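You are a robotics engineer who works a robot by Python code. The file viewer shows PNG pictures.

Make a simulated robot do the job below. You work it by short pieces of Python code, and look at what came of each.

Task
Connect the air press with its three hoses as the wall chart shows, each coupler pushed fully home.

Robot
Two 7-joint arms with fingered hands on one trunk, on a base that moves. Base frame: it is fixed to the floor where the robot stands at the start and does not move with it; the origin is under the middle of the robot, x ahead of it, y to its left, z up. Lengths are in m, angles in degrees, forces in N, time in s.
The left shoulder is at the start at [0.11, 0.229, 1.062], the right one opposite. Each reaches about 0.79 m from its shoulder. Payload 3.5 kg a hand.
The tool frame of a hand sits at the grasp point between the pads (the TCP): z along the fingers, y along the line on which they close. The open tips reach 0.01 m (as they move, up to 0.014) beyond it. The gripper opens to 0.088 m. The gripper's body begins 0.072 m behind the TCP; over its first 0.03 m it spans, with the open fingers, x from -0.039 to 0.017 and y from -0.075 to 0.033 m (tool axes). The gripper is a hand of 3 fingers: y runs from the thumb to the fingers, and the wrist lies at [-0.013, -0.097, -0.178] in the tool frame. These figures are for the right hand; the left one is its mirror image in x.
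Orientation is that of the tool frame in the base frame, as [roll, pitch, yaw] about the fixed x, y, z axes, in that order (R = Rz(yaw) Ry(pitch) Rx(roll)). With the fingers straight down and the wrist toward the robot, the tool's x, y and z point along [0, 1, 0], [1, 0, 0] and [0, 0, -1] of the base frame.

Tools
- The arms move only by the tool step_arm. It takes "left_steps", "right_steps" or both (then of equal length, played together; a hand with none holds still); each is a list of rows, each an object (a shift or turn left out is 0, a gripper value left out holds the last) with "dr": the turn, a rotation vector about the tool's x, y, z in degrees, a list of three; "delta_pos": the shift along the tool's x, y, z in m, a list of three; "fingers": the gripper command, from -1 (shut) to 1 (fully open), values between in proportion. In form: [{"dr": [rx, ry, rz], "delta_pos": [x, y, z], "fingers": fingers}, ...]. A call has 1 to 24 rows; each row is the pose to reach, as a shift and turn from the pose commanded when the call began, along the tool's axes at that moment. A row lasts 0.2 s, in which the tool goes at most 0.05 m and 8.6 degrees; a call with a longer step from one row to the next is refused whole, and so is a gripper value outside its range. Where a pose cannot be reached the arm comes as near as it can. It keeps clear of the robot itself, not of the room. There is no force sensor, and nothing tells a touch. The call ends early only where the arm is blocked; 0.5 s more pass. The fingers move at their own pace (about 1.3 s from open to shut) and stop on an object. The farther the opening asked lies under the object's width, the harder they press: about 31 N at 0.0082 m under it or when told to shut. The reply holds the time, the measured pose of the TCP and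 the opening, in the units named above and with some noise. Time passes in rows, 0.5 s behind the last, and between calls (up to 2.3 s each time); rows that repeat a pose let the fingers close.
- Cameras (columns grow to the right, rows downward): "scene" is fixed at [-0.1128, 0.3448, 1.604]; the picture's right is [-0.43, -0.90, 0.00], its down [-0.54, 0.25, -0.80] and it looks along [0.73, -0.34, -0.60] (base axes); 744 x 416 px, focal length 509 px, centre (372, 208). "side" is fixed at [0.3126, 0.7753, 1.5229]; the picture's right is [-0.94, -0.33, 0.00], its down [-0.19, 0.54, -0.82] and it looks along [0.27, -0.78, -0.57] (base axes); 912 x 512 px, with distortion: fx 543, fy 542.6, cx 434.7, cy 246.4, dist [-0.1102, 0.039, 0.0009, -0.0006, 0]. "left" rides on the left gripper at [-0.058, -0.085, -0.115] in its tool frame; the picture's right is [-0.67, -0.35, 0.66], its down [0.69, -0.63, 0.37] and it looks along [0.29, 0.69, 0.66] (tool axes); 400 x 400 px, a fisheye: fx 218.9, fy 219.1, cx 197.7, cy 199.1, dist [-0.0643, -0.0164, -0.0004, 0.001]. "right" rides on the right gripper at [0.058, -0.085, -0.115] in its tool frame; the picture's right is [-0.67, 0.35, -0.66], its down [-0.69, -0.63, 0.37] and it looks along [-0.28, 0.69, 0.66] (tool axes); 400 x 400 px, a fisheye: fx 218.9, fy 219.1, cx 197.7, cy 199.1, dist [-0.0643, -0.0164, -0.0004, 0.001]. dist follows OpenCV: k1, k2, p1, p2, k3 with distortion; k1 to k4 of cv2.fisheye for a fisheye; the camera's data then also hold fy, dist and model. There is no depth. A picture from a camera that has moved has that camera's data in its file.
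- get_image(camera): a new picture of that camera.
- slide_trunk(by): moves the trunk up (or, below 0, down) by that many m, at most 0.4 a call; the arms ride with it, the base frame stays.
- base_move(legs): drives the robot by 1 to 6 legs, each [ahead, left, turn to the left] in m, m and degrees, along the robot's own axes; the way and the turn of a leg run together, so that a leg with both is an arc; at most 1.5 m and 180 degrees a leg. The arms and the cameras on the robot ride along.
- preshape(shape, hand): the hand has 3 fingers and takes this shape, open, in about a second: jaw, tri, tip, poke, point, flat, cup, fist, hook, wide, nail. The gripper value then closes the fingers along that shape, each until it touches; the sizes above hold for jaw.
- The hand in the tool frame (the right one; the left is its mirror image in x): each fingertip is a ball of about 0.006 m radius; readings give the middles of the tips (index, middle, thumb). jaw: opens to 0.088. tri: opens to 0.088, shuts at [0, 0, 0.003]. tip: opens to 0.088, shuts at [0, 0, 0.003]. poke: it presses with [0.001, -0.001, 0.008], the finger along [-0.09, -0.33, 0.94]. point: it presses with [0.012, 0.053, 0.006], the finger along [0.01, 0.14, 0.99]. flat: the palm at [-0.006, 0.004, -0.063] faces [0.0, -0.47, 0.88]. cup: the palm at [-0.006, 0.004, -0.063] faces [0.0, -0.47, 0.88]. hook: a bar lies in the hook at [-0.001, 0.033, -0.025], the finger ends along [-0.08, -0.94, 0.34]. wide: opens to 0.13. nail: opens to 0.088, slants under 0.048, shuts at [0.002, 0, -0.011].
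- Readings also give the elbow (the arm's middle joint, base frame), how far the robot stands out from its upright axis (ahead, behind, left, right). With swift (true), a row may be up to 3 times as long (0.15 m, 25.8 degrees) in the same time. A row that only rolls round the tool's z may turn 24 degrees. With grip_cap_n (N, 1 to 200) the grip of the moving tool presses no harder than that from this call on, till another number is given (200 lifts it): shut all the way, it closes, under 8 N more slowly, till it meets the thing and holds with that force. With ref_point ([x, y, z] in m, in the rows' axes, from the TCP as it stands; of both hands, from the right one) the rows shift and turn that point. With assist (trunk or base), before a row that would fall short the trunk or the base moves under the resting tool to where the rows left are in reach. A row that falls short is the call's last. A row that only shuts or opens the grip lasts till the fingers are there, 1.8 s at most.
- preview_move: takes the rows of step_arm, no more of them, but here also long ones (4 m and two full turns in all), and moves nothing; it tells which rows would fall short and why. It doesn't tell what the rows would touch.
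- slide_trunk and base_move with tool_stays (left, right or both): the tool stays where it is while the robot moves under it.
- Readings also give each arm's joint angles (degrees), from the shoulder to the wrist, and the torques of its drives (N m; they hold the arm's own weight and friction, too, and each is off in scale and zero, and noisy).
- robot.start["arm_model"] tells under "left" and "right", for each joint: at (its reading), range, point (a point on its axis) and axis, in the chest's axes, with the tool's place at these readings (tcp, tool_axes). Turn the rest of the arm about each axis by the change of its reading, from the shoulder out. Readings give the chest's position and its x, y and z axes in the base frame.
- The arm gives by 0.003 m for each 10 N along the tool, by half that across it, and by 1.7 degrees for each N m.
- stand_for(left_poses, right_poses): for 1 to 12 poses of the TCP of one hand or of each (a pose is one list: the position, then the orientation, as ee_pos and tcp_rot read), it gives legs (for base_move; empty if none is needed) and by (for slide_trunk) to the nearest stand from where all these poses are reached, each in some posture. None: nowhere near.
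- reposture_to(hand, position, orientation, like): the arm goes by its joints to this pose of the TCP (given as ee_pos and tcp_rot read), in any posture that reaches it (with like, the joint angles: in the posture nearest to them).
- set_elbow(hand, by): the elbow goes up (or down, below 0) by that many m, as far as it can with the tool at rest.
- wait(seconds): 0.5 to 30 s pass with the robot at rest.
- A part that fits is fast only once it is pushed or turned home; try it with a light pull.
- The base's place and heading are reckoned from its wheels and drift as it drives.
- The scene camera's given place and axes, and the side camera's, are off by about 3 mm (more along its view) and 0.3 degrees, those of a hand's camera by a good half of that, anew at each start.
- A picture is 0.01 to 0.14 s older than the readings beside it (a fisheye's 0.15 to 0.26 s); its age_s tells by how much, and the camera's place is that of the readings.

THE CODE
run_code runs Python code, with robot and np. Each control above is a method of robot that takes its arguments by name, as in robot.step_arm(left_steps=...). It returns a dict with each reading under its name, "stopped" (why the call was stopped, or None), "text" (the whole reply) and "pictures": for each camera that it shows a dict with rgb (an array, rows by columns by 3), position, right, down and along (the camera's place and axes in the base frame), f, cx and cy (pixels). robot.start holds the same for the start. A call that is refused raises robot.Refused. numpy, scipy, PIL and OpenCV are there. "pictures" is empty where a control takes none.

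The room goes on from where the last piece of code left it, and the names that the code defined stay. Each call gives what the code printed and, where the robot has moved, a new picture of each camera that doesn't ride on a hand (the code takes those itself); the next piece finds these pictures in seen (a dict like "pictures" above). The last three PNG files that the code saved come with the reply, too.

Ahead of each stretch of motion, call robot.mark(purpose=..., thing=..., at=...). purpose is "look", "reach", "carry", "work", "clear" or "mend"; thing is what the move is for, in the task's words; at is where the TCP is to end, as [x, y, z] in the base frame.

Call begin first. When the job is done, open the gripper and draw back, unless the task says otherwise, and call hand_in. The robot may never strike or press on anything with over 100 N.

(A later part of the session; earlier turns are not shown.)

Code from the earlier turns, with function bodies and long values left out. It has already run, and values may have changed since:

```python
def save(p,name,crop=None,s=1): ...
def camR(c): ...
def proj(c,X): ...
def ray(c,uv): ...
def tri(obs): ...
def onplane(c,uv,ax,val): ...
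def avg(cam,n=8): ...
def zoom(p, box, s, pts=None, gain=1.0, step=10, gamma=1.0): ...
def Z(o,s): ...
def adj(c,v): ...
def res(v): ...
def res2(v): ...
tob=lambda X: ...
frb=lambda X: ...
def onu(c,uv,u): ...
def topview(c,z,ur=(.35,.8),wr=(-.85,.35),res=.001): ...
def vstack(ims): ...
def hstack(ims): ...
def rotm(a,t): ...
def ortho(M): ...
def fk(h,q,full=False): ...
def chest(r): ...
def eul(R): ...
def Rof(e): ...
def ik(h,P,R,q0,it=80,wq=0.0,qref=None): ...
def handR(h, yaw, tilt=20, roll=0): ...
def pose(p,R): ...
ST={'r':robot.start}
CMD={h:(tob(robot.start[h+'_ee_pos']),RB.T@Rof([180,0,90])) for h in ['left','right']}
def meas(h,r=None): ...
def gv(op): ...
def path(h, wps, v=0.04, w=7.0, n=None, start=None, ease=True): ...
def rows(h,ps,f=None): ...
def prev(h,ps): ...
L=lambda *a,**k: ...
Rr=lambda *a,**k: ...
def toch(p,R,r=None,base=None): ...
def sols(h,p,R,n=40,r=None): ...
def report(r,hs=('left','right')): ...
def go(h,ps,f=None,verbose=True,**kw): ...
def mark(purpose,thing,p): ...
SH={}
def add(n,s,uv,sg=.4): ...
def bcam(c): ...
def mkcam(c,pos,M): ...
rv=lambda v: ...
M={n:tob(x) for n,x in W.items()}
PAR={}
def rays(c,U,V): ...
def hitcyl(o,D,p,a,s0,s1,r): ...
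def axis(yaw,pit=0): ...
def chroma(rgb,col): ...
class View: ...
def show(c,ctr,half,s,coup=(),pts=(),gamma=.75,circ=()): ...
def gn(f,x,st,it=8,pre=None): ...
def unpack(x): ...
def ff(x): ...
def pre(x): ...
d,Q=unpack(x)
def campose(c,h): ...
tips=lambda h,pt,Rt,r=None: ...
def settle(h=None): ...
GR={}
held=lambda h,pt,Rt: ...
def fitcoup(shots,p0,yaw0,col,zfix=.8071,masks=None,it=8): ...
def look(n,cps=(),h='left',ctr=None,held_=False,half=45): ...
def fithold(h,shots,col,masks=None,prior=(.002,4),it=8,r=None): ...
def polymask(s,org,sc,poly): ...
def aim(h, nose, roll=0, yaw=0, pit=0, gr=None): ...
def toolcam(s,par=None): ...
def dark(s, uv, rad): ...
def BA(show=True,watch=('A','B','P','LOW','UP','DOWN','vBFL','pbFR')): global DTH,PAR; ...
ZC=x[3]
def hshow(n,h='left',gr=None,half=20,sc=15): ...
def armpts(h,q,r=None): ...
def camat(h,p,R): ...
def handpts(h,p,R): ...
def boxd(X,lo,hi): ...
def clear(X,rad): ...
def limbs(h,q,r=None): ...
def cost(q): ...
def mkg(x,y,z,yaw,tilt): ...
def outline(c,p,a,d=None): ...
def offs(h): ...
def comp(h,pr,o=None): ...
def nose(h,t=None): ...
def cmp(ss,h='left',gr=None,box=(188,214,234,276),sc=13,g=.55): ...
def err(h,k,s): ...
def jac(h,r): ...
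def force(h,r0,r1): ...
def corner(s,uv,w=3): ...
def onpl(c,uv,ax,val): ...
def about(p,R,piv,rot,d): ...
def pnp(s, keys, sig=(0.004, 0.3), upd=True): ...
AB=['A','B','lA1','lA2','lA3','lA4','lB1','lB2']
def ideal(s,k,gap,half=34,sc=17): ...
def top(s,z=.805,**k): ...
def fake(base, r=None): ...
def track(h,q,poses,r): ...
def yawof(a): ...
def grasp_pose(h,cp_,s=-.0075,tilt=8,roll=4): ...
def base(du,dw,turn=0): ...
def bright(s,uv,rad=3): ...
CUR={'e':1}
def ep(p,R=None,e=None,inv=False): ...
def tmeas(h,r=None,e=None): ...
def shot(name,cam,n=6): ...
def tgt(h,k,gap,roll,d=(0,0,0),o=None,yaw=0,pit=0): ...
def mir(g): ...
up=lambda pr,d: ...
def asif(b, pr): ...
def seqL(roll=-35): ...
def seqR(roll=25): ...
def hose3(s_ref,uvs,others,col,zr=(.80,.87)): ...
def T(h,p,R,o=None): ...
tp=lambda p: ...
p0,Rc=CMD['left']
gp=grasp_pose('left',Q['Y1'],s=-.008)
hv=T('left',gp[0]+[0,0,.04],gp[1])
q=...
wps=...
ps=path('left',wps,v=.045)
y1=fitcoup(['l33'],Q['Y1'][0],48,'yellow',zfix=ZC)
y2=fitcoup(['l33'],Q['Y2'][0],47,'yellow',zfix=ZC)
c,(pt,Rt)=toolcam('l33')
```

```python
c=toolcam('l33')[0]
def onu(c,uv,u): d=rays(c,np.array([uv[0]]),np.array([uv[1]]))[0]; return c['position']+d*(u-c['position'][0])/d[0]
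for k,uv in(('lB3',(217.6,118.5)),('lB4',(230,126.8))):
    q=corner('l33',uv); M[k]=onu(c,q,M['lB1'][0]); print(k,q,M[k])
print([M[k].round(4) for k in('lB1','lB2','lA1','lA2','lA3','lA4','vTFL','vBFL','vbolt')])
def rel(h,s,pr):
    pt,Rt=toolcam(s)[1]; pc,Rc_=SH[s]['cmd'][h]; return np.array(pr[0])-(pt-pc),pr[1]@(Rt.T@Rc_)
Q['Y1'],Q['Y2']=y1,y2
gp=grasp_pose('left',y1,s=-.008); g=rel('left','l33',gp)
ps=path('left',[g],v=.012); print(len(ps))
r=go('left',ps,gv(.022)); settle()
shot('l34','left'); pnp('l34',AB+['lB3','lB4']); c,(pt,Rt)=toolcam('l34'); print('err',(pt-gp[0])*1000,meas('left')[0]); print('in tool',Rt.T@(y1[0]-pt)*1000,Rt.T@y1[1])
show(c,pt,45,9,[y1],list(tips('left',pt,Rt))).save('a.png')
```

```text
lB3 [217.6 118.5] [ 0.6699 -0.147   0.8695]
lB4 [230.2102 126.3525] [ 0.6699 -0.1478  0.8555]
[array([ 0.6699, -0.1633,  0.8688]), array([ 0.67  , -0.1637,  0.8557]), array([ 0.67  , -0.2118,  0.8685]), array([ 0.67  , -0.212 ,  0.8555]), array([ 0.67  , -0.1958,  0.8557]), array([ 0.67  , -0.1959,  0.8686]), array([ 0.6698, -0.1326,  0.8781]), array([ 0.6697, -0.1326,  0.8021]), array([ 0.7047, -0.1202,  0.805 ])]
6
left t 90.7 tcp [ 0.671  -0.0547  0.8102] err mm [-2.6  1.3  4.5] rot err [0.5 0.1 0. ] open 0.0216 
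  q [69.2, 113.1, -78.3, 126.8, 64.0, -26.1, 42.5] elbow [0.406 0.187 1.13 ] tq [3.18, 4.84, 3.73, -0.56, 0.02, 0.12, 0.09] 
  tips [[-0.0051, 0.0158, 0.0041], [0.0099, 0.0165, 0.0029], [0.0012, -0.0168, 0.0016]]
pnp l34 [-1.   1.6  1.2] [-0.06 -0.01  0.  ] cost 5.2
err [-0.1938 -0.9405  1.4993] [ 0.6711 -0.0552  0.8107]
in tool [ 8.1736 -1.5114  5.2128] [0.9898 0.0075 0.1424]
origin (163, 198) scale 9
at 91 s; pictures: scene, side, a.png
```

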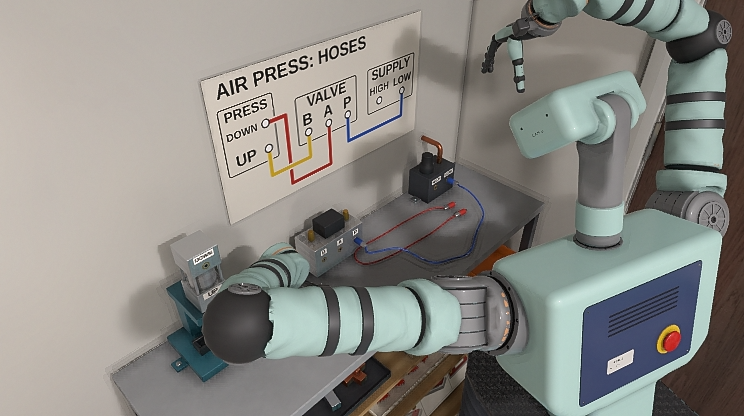

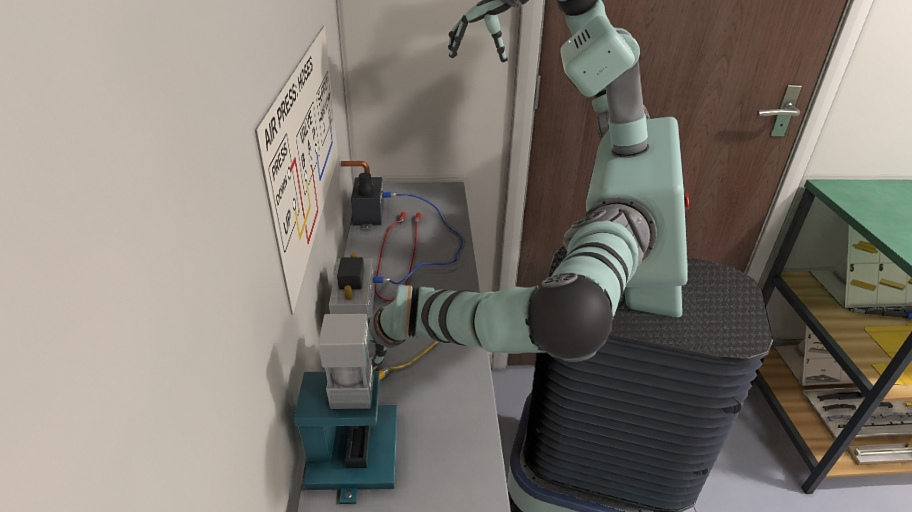

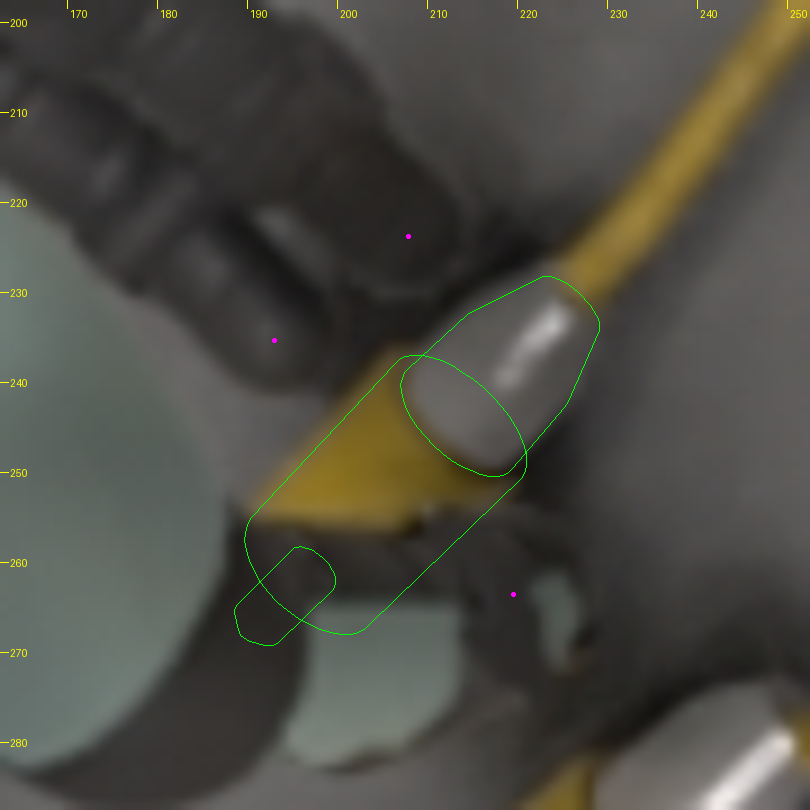

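```python
p0,Rc=CMD['left']; g0=p0+[0,0,-.0007]
r=go('left',[(g0,Rc)]*5,-1,grip_cap_n=5)
shot('l35','left',3)
GR['left']=mkg(8,-1.5,5.5,-6,8)
A_=lambda n,yaw=0,roll=-5,pit=0:rel('left','l33',aim('left',n,roll,yaw,pit))
fin=A_(M['B']+[-.007,0,0])
mark('carry','yellow hose coupler to valve B',aim('left',M['B']+[-.007,0,0],-5)[0])
ps=path('left',[(g0+[-.002,-.002,.016],Rc),A_([.655,-.10,.846],22),A_([.648,-.150,.843],3),fin],v=.022,w=7); print(len(ps))
q=ST['r']['left_joint angles']
for p,R in ps:
    q,e=ik('left',*toch(p,R),q); print(p.round(3),q.round(),'%.3f'%e)
cmp(['l35']).save('a.png')
```

```text
left t 92.7 tcp [ 0.6705 -0.0557  0.813 ] err mm [-3.1  0.3  8. ] rot err [0.7 0.1 0.1] open 0.005 
  q [69.2, 113.0, -78.2, 126.7, 64.5, -26.4, 42.2] elbow [0.406 0.187 1.13 ] tq [2.15, 4.63, 2.8, -0.8, -0.14, 0.11, 0.0] 
  tips [[-0.0046, 0.0059, 0.0041], [0.009, 0.0094, 0.0029], [0.0013, -0.0146, 0.0031]]
12
[ 0.673 -0.056  0.809] [ 69. 111. -78. 125.  64. -26.  42.] 0.000
[ 0.672 -0.058  0.821] [ 70. 113. -77. 126.  68. -27.  40.] 0.000
[ 0.666 -0.064  0.829] [ 71. 114. -77. 127.  73. -27.  35.] 0.000
[ 0.657 -0.073  0.836] [ 71. 114. -76. 128.  82. -26.  22.] 0.000
[ 0.647 -0.086  0.841] [ 72. 114. -76. 128.  96. -25.   3.] 0.000
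[ 0.638 -0.099  0.844] [ 73. 113. -76. 127. 110. -26. -15.] 0.000
[ 0.632 -0.112  0.846] [ 75. 112. -76. 126. 120. -29. -28.] 0.000
[ 0.628 -0.126  0.845] [ 76. 109. -76. 125. 127. -32. -36.] 0.000
[ 0.624 -0.142  0.844] [ 77. 106. -75. 123. 132. -36. -43.] 0.000
[ 0.623 -0.152  0.843] [ 77. 103. -75. 121. 136. -40. -48.] 0.000
[ 0.633 -0.156  0.84 ] [ 77. 101. -74. 118. 139. -43. -51.] 0.000
[ 0.638 -0.156  0.84 ] [ 77. 100. -74. 116. 140. -44. -52.] 0.000
at 93 s; pictures: scene, side, a.png
```

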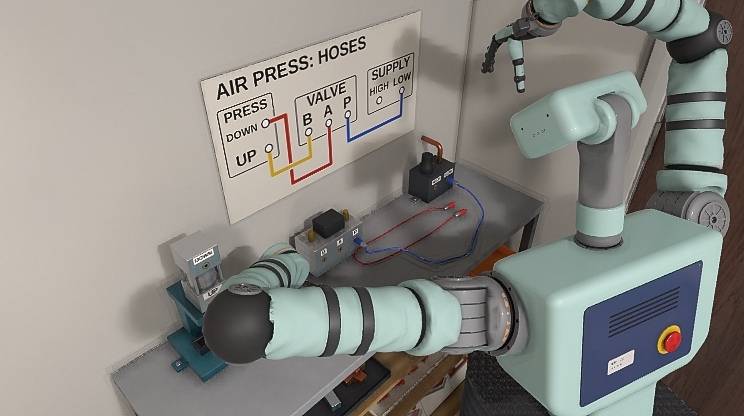

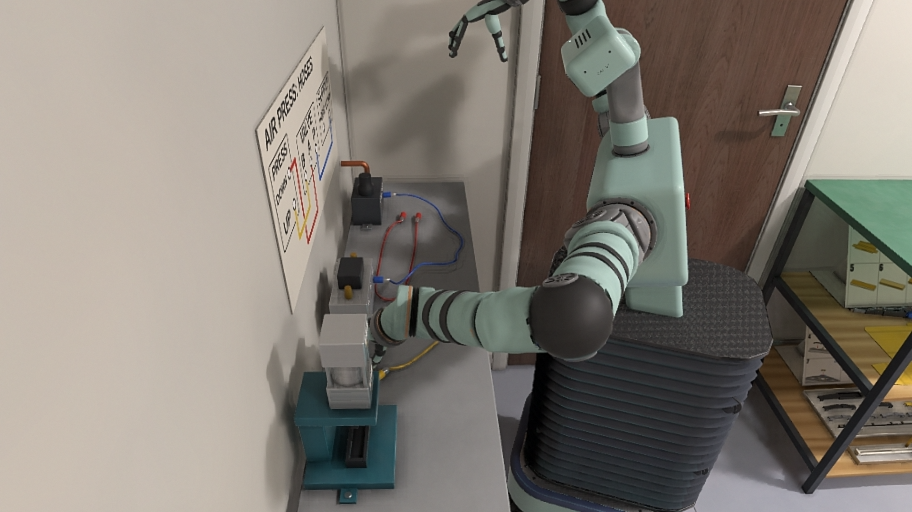

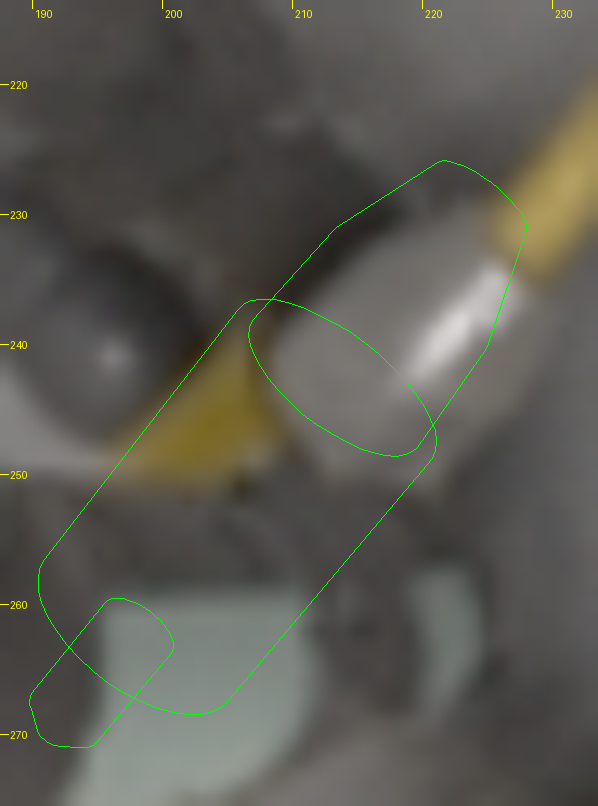

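```python
ps=[(g0+[0,0,dz],Rc) for dz in(.003,.008,.015)]
r=go('left',ps,-1); settle()
shot('l36','left',4); cmp(['l35','l36']).save('a.png')
```

```text
left t 93.8 tcp [ 0.6719 -0.0545  0.8228] err mm [-1.7  1.5  2.8] rot err [ 0.6 -0.   0. ] open 0.0047 
  q [69.9, 114.4, -77.0, 127.4, 68.8, -27.2, 39.3] elbow [0.401 0.185 1.134] tq [4.52, 6.39, 5.3, -1.12, -0.09, 0.34, -0.01] 
  tips [[-0.0044, 0.0065, 0.0041], [0.009, 0.0094, 0.0029], [0.0013, -0.0124, 0.0034]]
at 94 s; pictures: scene, side, a.png
```

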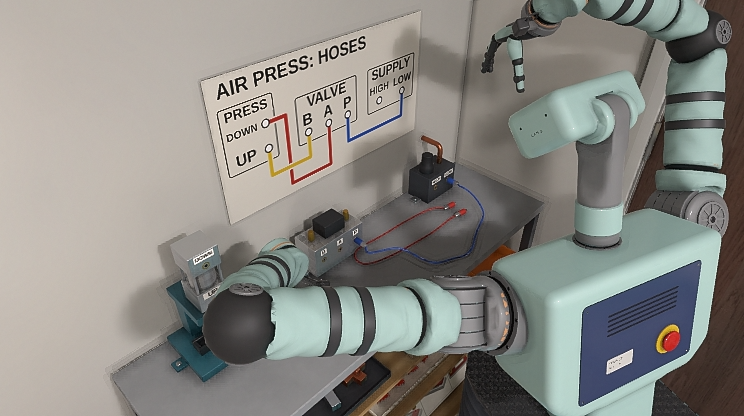

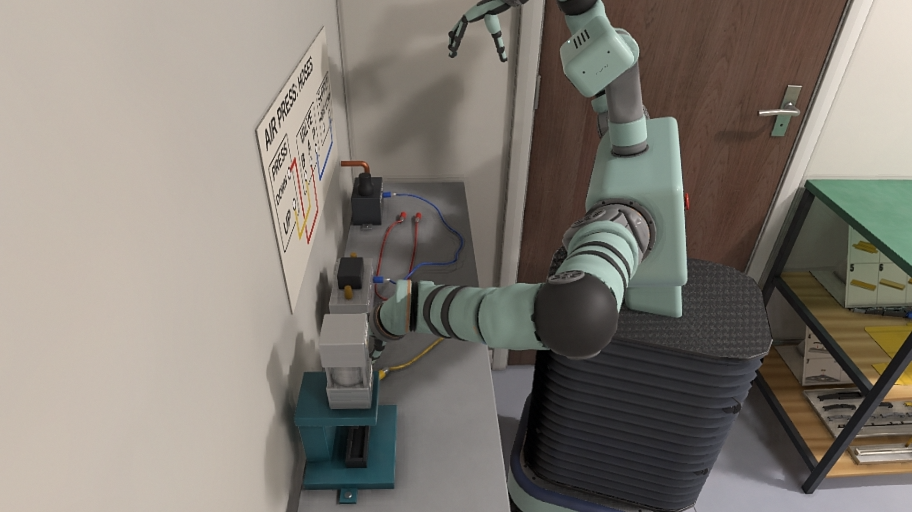

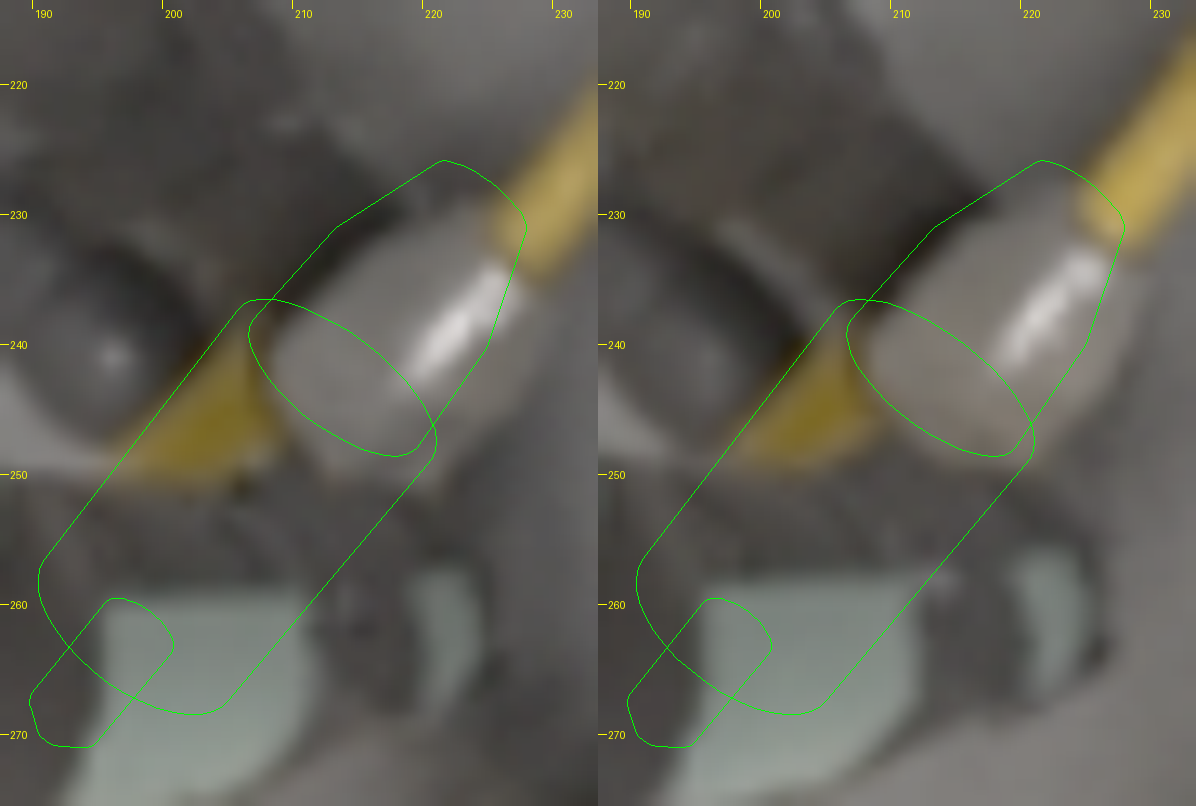

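```python
cands=[mkg(9,-1.5,6.7,-1,8),mkg(9,-2,6.7,-4,8),mkg(8.5,-1,6.7,2,8)]
hstack([cmp(['l36'],gr=g_,box=(190,222,234,276),sc=12) for g_ in cands]).save('a.png')
zoom(SH['l36'],(190,222,234,276),16,gamma=.5).save('b.png')
```

```text
at 94 s; pictures: a.png, b.png
```

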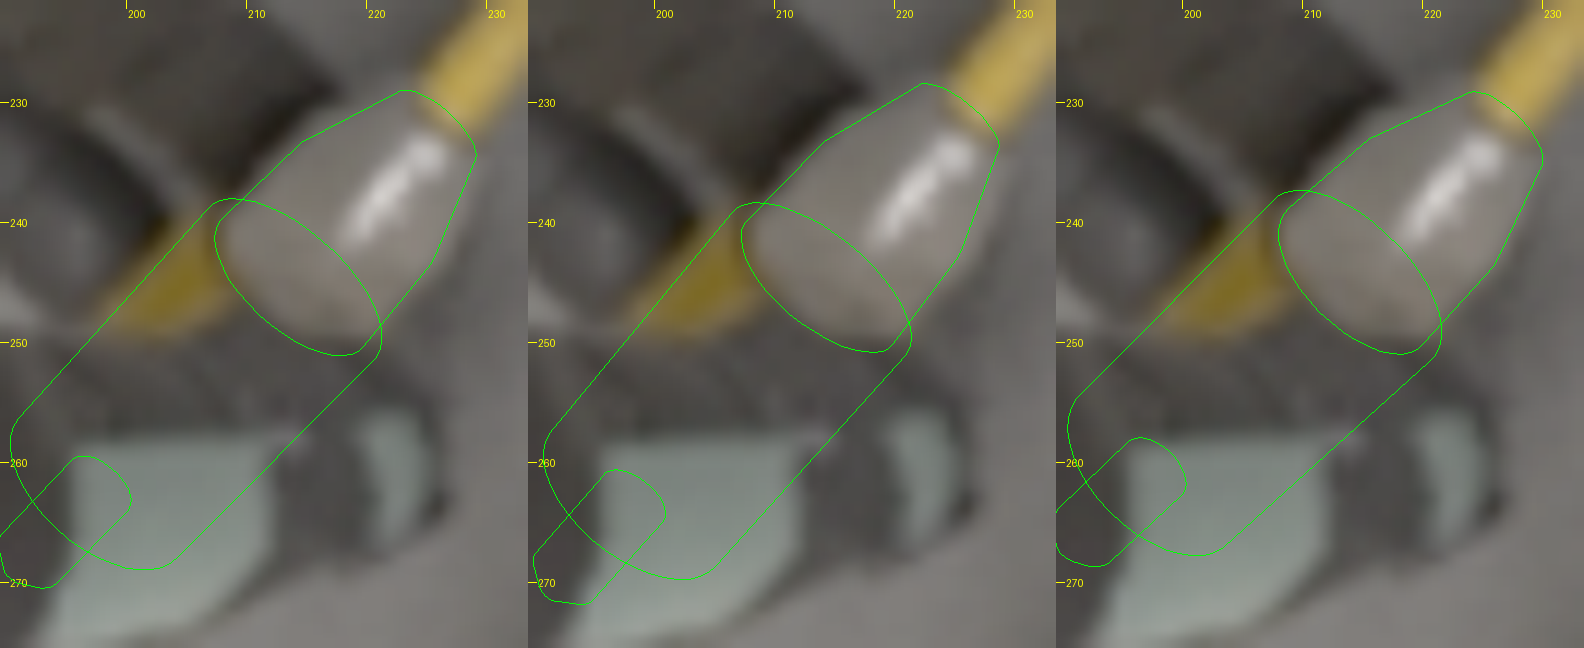

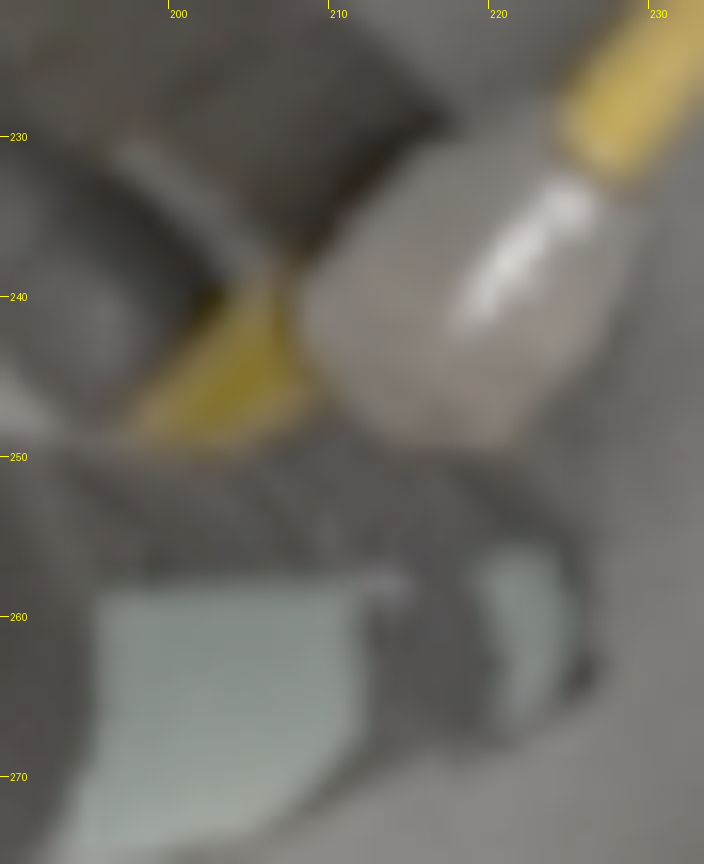

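```python
GR['left']=mkg(9,-1.6,6.8,-2.5,8)
def rel2(h,pr,loc):
    # loc: true minus reading here; present offset of reading from command
    o=offs(h); return comp(h,(np.array(pr[0])-loc,pr[1]),o)
LOC=np.array([-.0005,-.0005,.0004])
A_=lambda n,yaw=0,roll=-5,pit=0:rel2('left',aim('left',n,roll,yaw,pit),LOC)
fin=A_(M['B']+[-.006,0,0])
ps=path('left',[A_([.658,-.10,.844],22),A_([.648,-.150,.843],3),fin],v=.024,w=7.5); print(len(ps))
r=go('left',ps,-1); RA=settle(); report(RA,['left'])
shot('l37','left',5); shot('c37','scene'); shot('s37','side')
print('by reading',(nose('left')[0]+LOC-M['B'])*1000, nose('left')[1])
cmp(['l36','l37']).save('a.png')
c,(pt,Rt)=toolcam('l37')
show(c,M['B']+[-.01,.015,0],60,7,[held('left',pt,Rt)],[M[k] for k in ['B','lB3','lB4','vTFL','vBFL','vbolt']],gamma=.6,circ=[(M['B'],.007)]).save('b.png')
hstack([show(toolcam(s)[0],M['B']-[.012,0,0],18,18,[held('left',pt,Rt)],gamma=.6,circ=[(M['B'],.007)]) for s in('c37','s37')]).save('c.png')
```

```text
10
left t 96.5 tcp [ 0.6346 -0.1577  0.8454] err mm [-2.1 -0.3  3.3] rot err [ 0.1  0.5 -0.3] open 0.0041 
  q [75.4, 102.5, -71.2, 119.8, 137.2, -41.6, -46.6] elbow [0.452 0.169 1.106] tq [5.86, 6.43, 5.99, -0.36, 0.09, 0.47, 0.07] 
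  tips [[-0.0059, 0.0074, 0.0038], [0.0099, 0.0105, 0.0033], [0.001, -0.013, 0.0026]]
left t 97.0 tcp [ 0.6344 -0.1575  0.8455] err mm [-2.4 -0.1  3.4] rot err [ 0.1  0.4 -0.2] open 0.0035 
  q [75.4, 102.6, -71.3, 120.0, 137.0, -41.5, -46.5] elbow [0.452 0.169 1.106] tq [6.13, 6.04, 5.72, -0.76, 0.13, 0.42, 0.02] 
  tips [[-0.0059, 0.0074, 0.0038], [0.0099, 0.0105, 0.0033], [0.001, -0.013, 0.0026]]
by reading [-6.6807 -1.8747  0.0835] [-0.0937 -0.3825]
origin (142, 226) scale 7
origin (309, 244) scale 18
origin (357, 293) scale 18
at 97 s; pictures: scene, side, a.png, b.png, c.png
```

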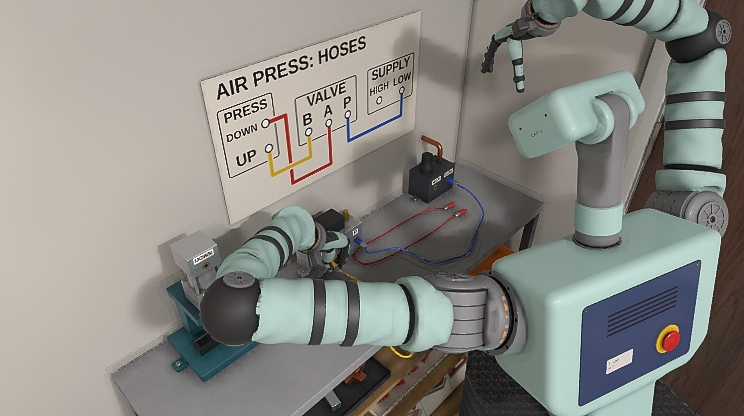

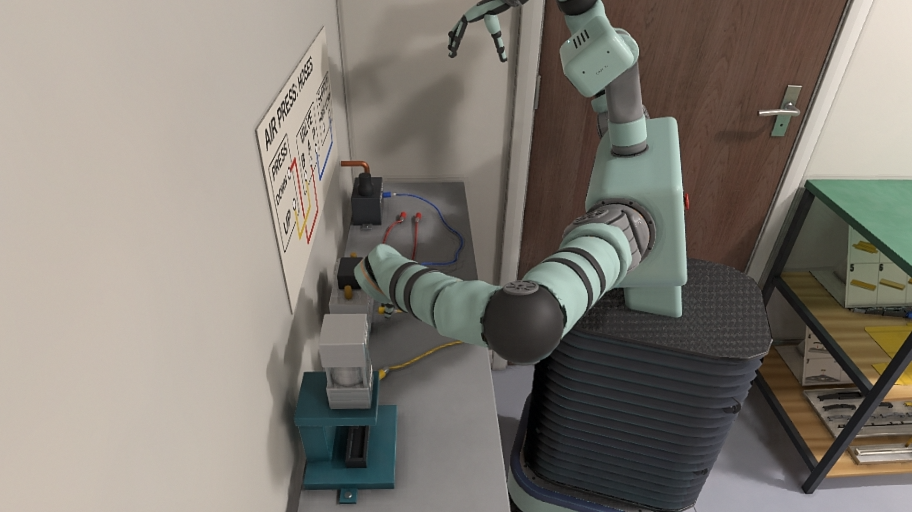

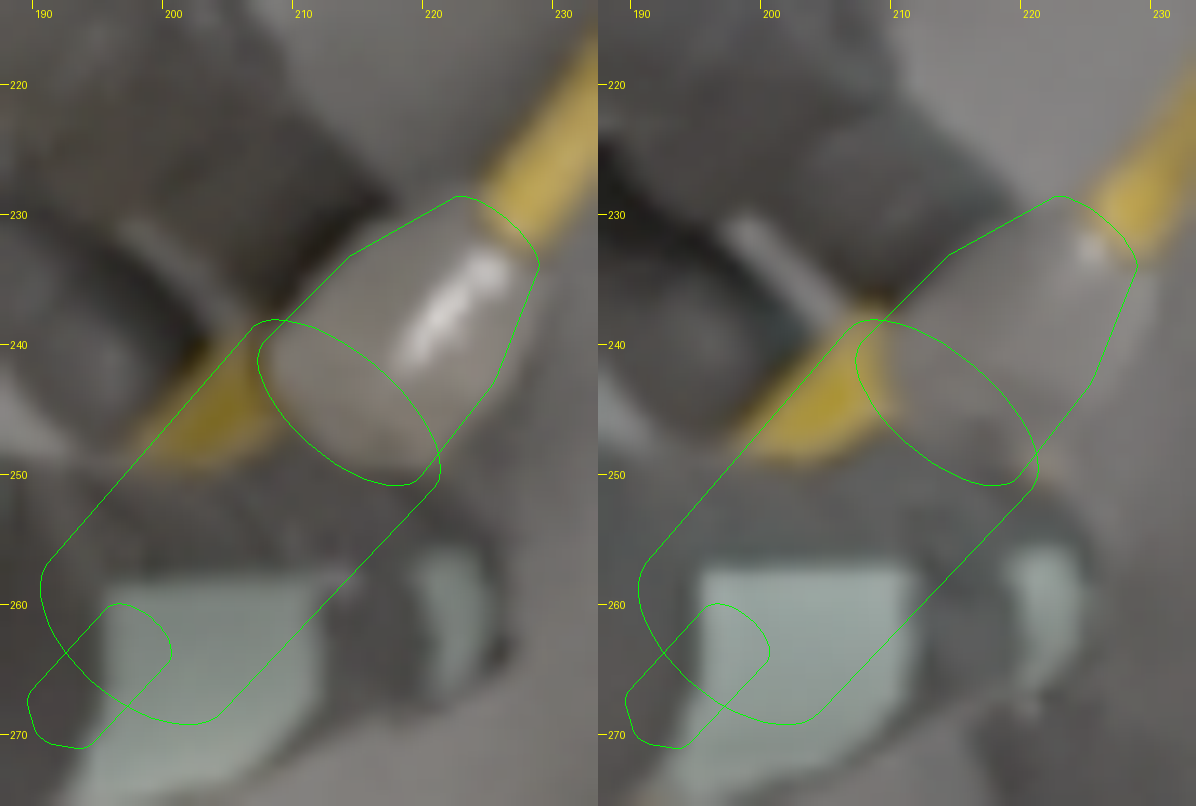

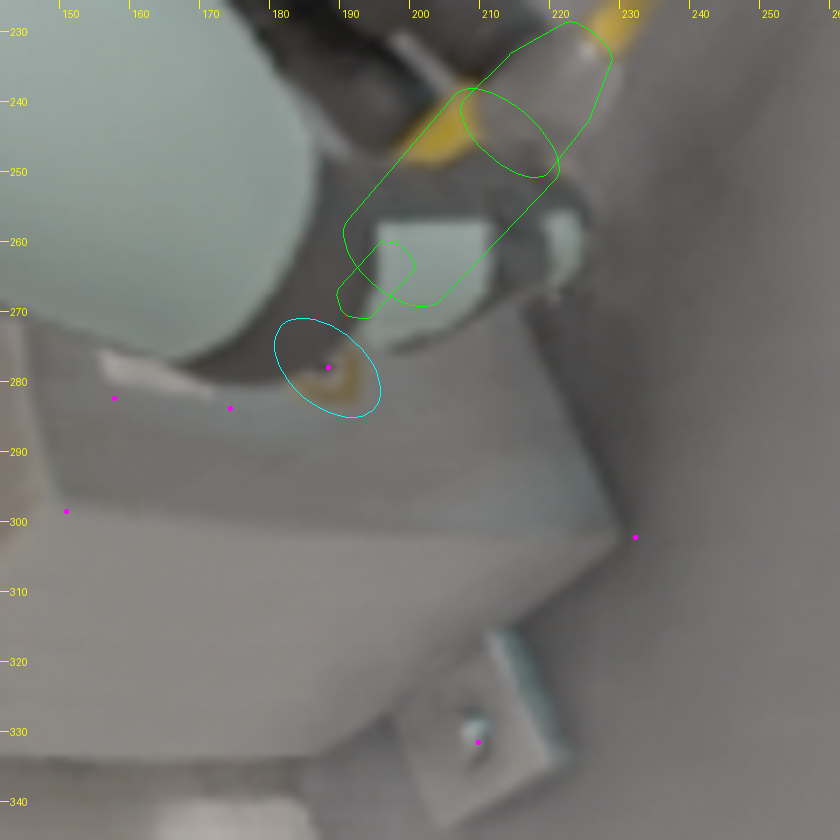

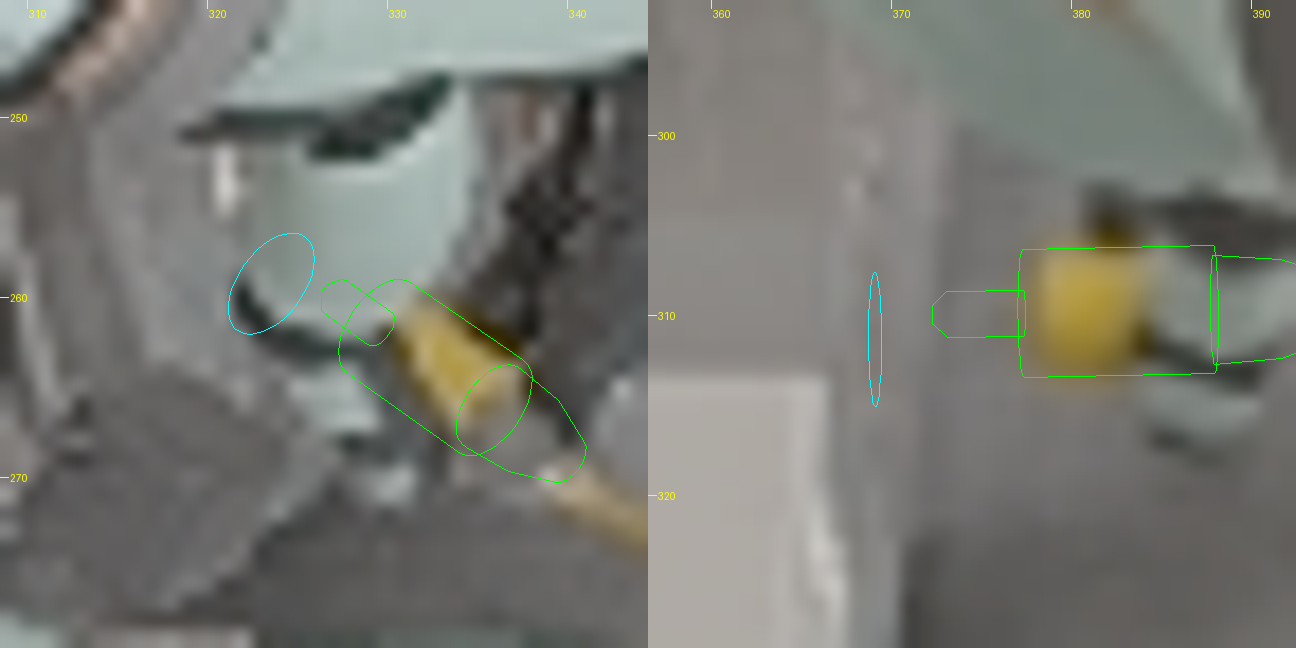

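```python
zoom(SH['l37'],(145,262,235,345),12,gamma=.7).save('a.png')
v=PAR['ep1']; pt0,Rt0=meas('left'); PAR['shotl37']=np.r_[ep(pt0+LOC,inv=True)[0]-pt0,-v[3:]]
c,(pt,Rt)=toolcam('l37'); print(pt)
for k in['B','lB3','lB4','vTFL','vBFL','vbolt']: print(k,proj(c,M[k])[0]-.5)
def tri3(gr,ss,ctr,half=16,sc=16,h='left',circ=()):
    c,(pt,Rt)=toolcam(ss[0]); cp_=(pt+Rt@gr[0],Rt@gr[1])
    return hstack([cmp([ss[0]],h,gr=gr,box=(188,222,234,276) if h=='left' else (166,222,212,276),sc=9)]+[show(toolcam(s)[0],ctr,half,sc,[cp_],gamma=.6,circ=circ) for s in ss[1:]])
vstack([tri3(g_,['l37','c37','s37'],M['B']-[.022,0,0],15,16,circ=[(M['B'],.007)]) for g_ in(mkg(8,-1.6,7.3,-2.5,8),mkg(8.2,-1.0,7.8,-1,4))]).save('b.png')
```

```text
[ 0.6339 -0.158   0.8459]
B [187.3284 276.5228]
lB3 [157.0161 280.7544]
lB4 [173.5132 282.2801]
vTFL [150.1977 296.4177]
vBFL [230.8981 300.7767]
vbolt [208.7875 330.0913]
origin (315, 249) scale 16
origin (366, 296) scale 16
origin (315, 249) scale 16
origin (366, 296) scale 16
at 97 s; pictures: a.png, b.png
```

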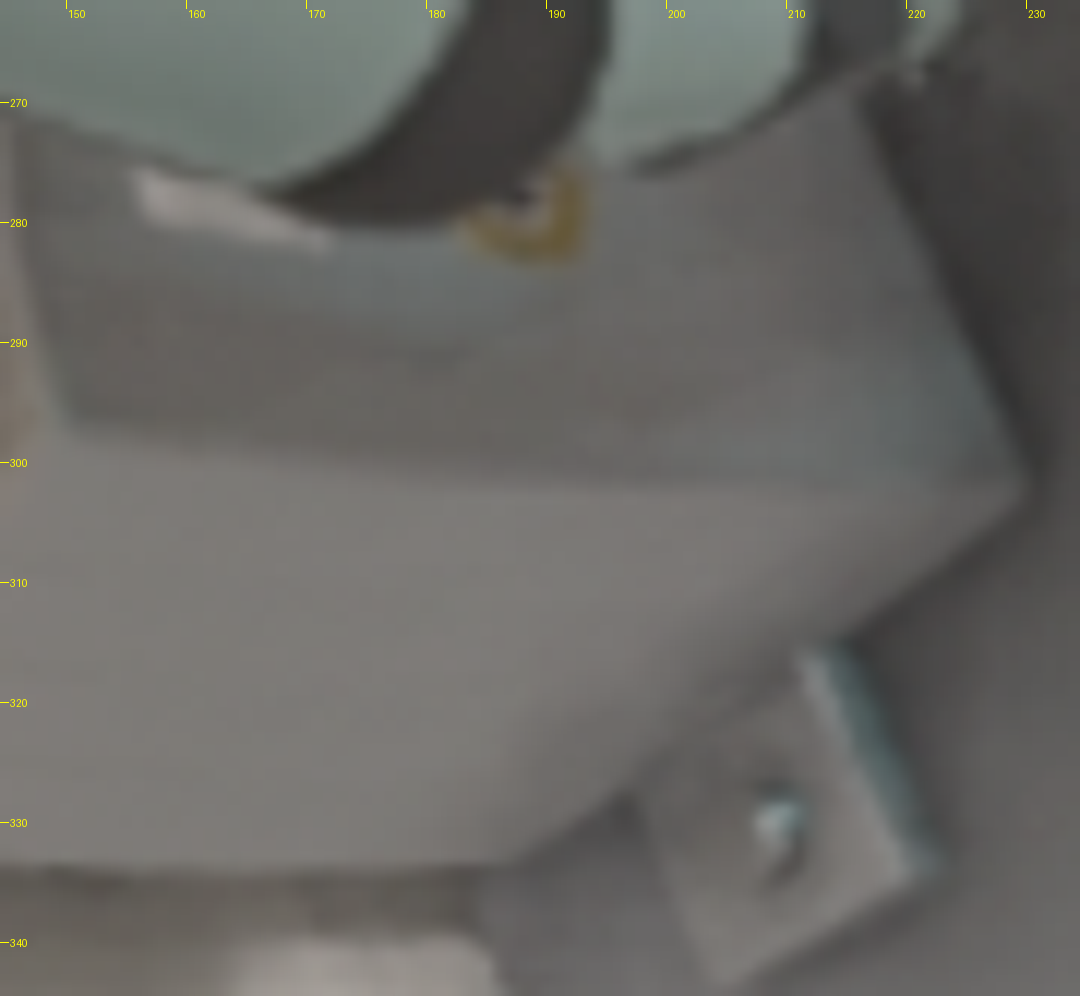

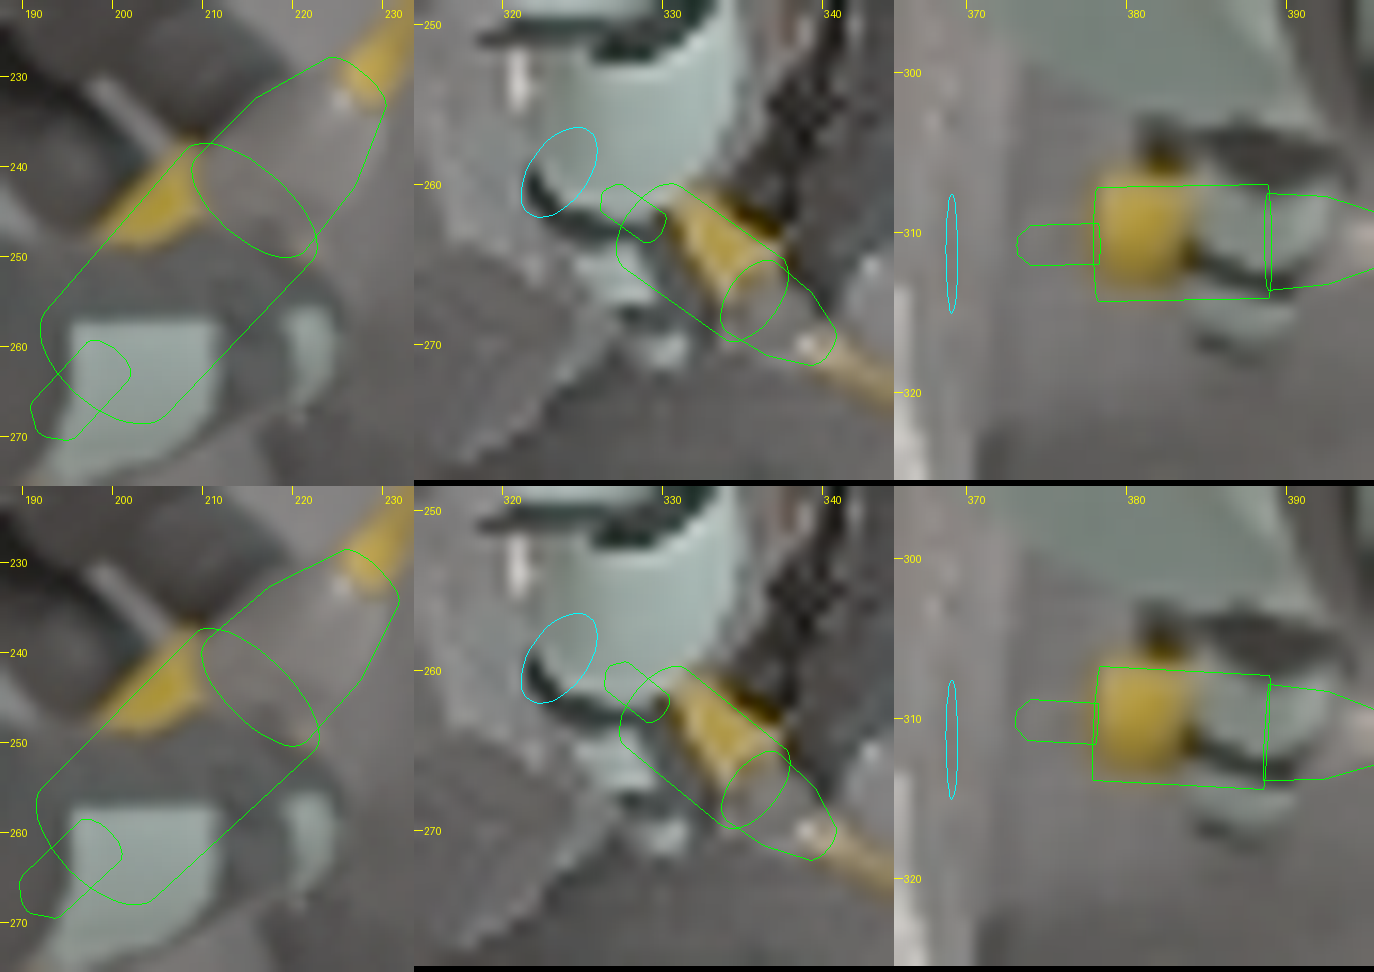

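```python
GR['left']=mkg(8.1,-1.3,7.5,-1.8,6)
p0,Rc=CMD['left']
mark('work','yellow hose coupler into valve B',meas('left')[0]+[.017,.002,0])
ps=[(p0+d,Rc) for d in([.002,.0018,-.0005],[.005,.0024,-.0007],[.008,.0025,-.0008],[.011,.0027,-.0012],[.0135,.003,-.0018])]
r=go('left',ps); RB1=settle(); print((meas('left',RB1)[0]-meas('left',RA)[0])*1000); force('left',RA,RB1)
def lshot(n,h='left',k=4):
    s=h[0]+n; shot(s,h,k); shot('c'+n,'scene',k); shot('s'+n,'side',k)
    v=PAR['ep%d'%CUR['e']]; pt0,Rt0=meas(h); PAR['shot'+s]=np.r_[ep(pt0+LOC,inv=True)[0]-pt0,-v[3:]]
lshot('38')
print('by reading',(nose('left')[0]+LOC-M['B'])*1000)
cmp(['l37','l38']).save('a.png')
hstack([ideal('l38','B',.006,30,8),ideal('c38','B',.006,15,16),ideal('s38','B',.006,15,16)]).save('b.png')
```

```text
left t 98.5 tcp [ 0.6467 -0.155   0.844 ] err mm [-3.6 -0.6  3.7] rot err [ 0.3  0.1 -0.1] open 0.0051 
  q [82.0, 102.0, -77.7, 117.2, 139.6, -42.7, -48.9] elbow [0.455 0.161 1.105] tq [7.32, 6.09, 6.66, -2.94, -0.43, 0.88, -0.21] 
  tips [[-0.0057, 0.0078, 0.0037], [0.0099, 0.0105, 0.0033], [-0.0002, -0.0125, 0.003]]
[12.2488  2.4263 -1.7   ]
dtau [ 0.39  0.4   0.71 -1.86 -0.55  0.44 -0.21] force at tcp [-5.2  0.1  1. ] resid [-0.05 -0.21  0.29  0.07 -0.01 -0.03 -0.05] wrench [-5.51  0.69  0.66 -0.11 -0.05  0.09]
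by reading [ 4.7776  0.1229 -1.553 ]
origin (181, 216) scale 8
origin (315, 249) scale 16
origin (366, 296) scale 16
at 99 s; pictures: scene, side, a.png, b.png
```

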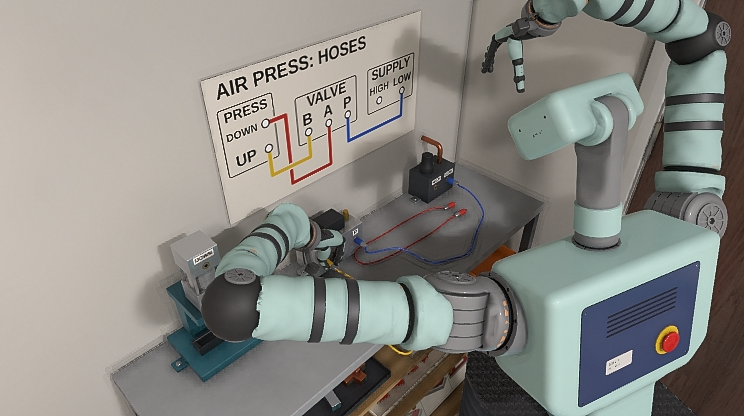

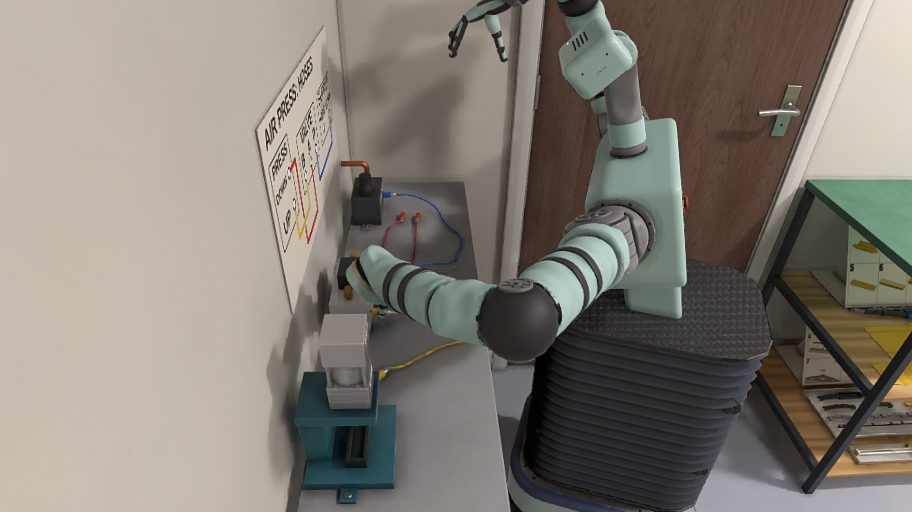

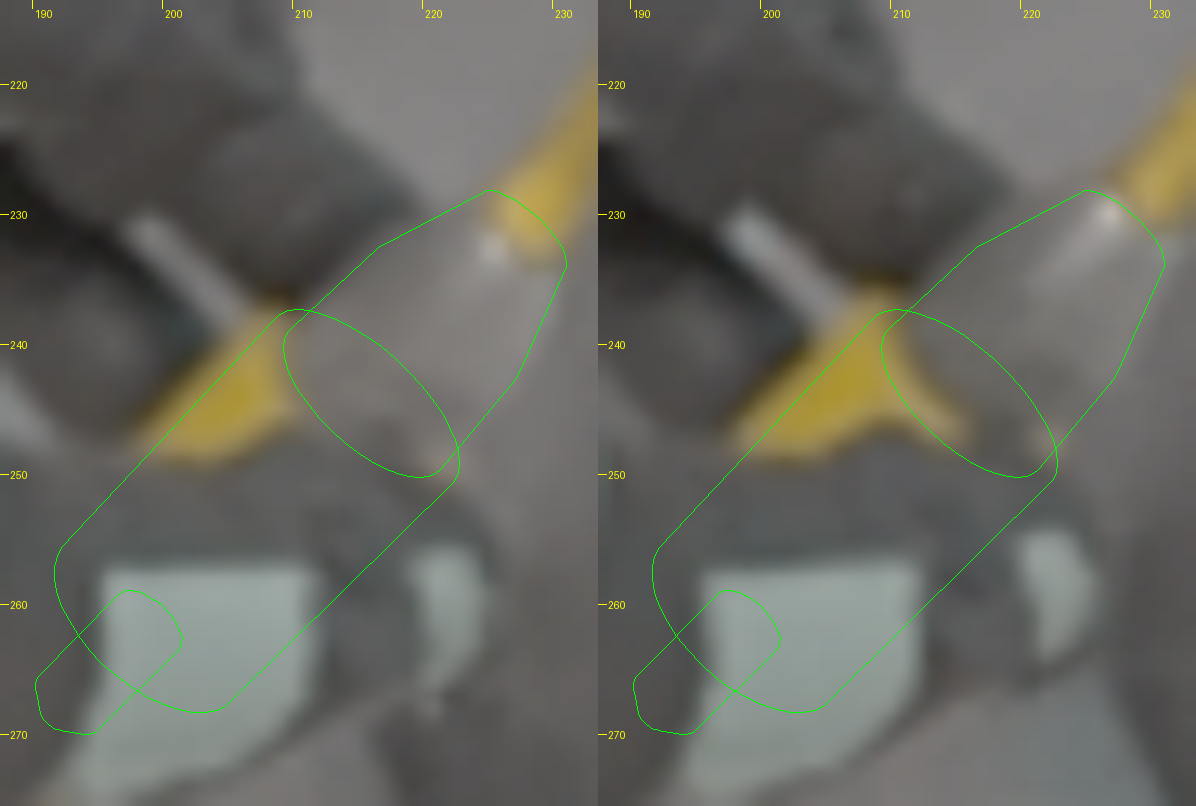

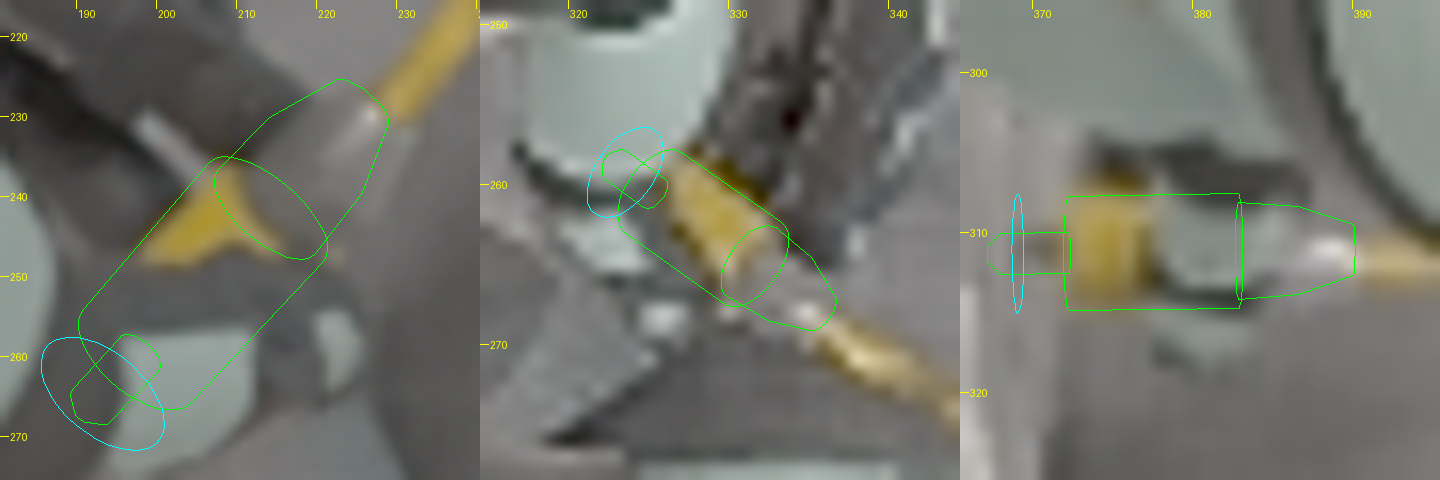

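```python
p0,Rc=CMD['left']
ps=[(p0+np.array([.005,.0003,-.001])*k,Rc) for k in(.3,.65,1)]
r=go('left',ps,-1,grip_cap_n=9); RB2=settle(); print((meas('left',RB2)[0]-meas('left',RB1)[0])*1000); force('left',RA,RB2)
lshot('39'); print(toolcam('l39')[1][0])
hstack([ideal('l39','B',.005,30,8),ideal('c39','B',.005,15,16),ideal('s39','B',.005,15,16)]).save('b.png')
```

```text
left t 99.9 tcp [ 0.6485 -0.1541  0.8436] err mm [-6.8 -0.   4.3] rot err [ 0.3  0.3 -0.2] open 0.004 
  q [81.8, 101.4, -77.6, 116.2, 140.2, -43.3, -49.4] elbow [0.459 0.164 1.106] tq [7.24, 6.69, 7.21, -5.23, -0.99, 1.36, -0.42] 
  tips [[-0.0066, 0.0084, 0.005], [0.009, 0.0091, 0.003], [-0.001, -0.0123, 0.0019]]
[ 1.9334  0.8728 -0.2   ]
dtau [ 1.66  0.73  1.36 -4.29 -1.19  0.95 -0.39] force at tcp [-11.1  -0.4   1.3] resid [ 0.56 -0.88  0.32 -0.02 -0.03 -0.06 -0.04] wrench [-13.53   2.23   1.13  -0.49  -0.42   0.3 ]
[ 0.6481 -0.1547  0.844 ]
origin (181, 214) scale 8
origin (315, 249) scale 16
origin (365, 296) scale 16
at 100 s; pictures: scene, side, b.png
```

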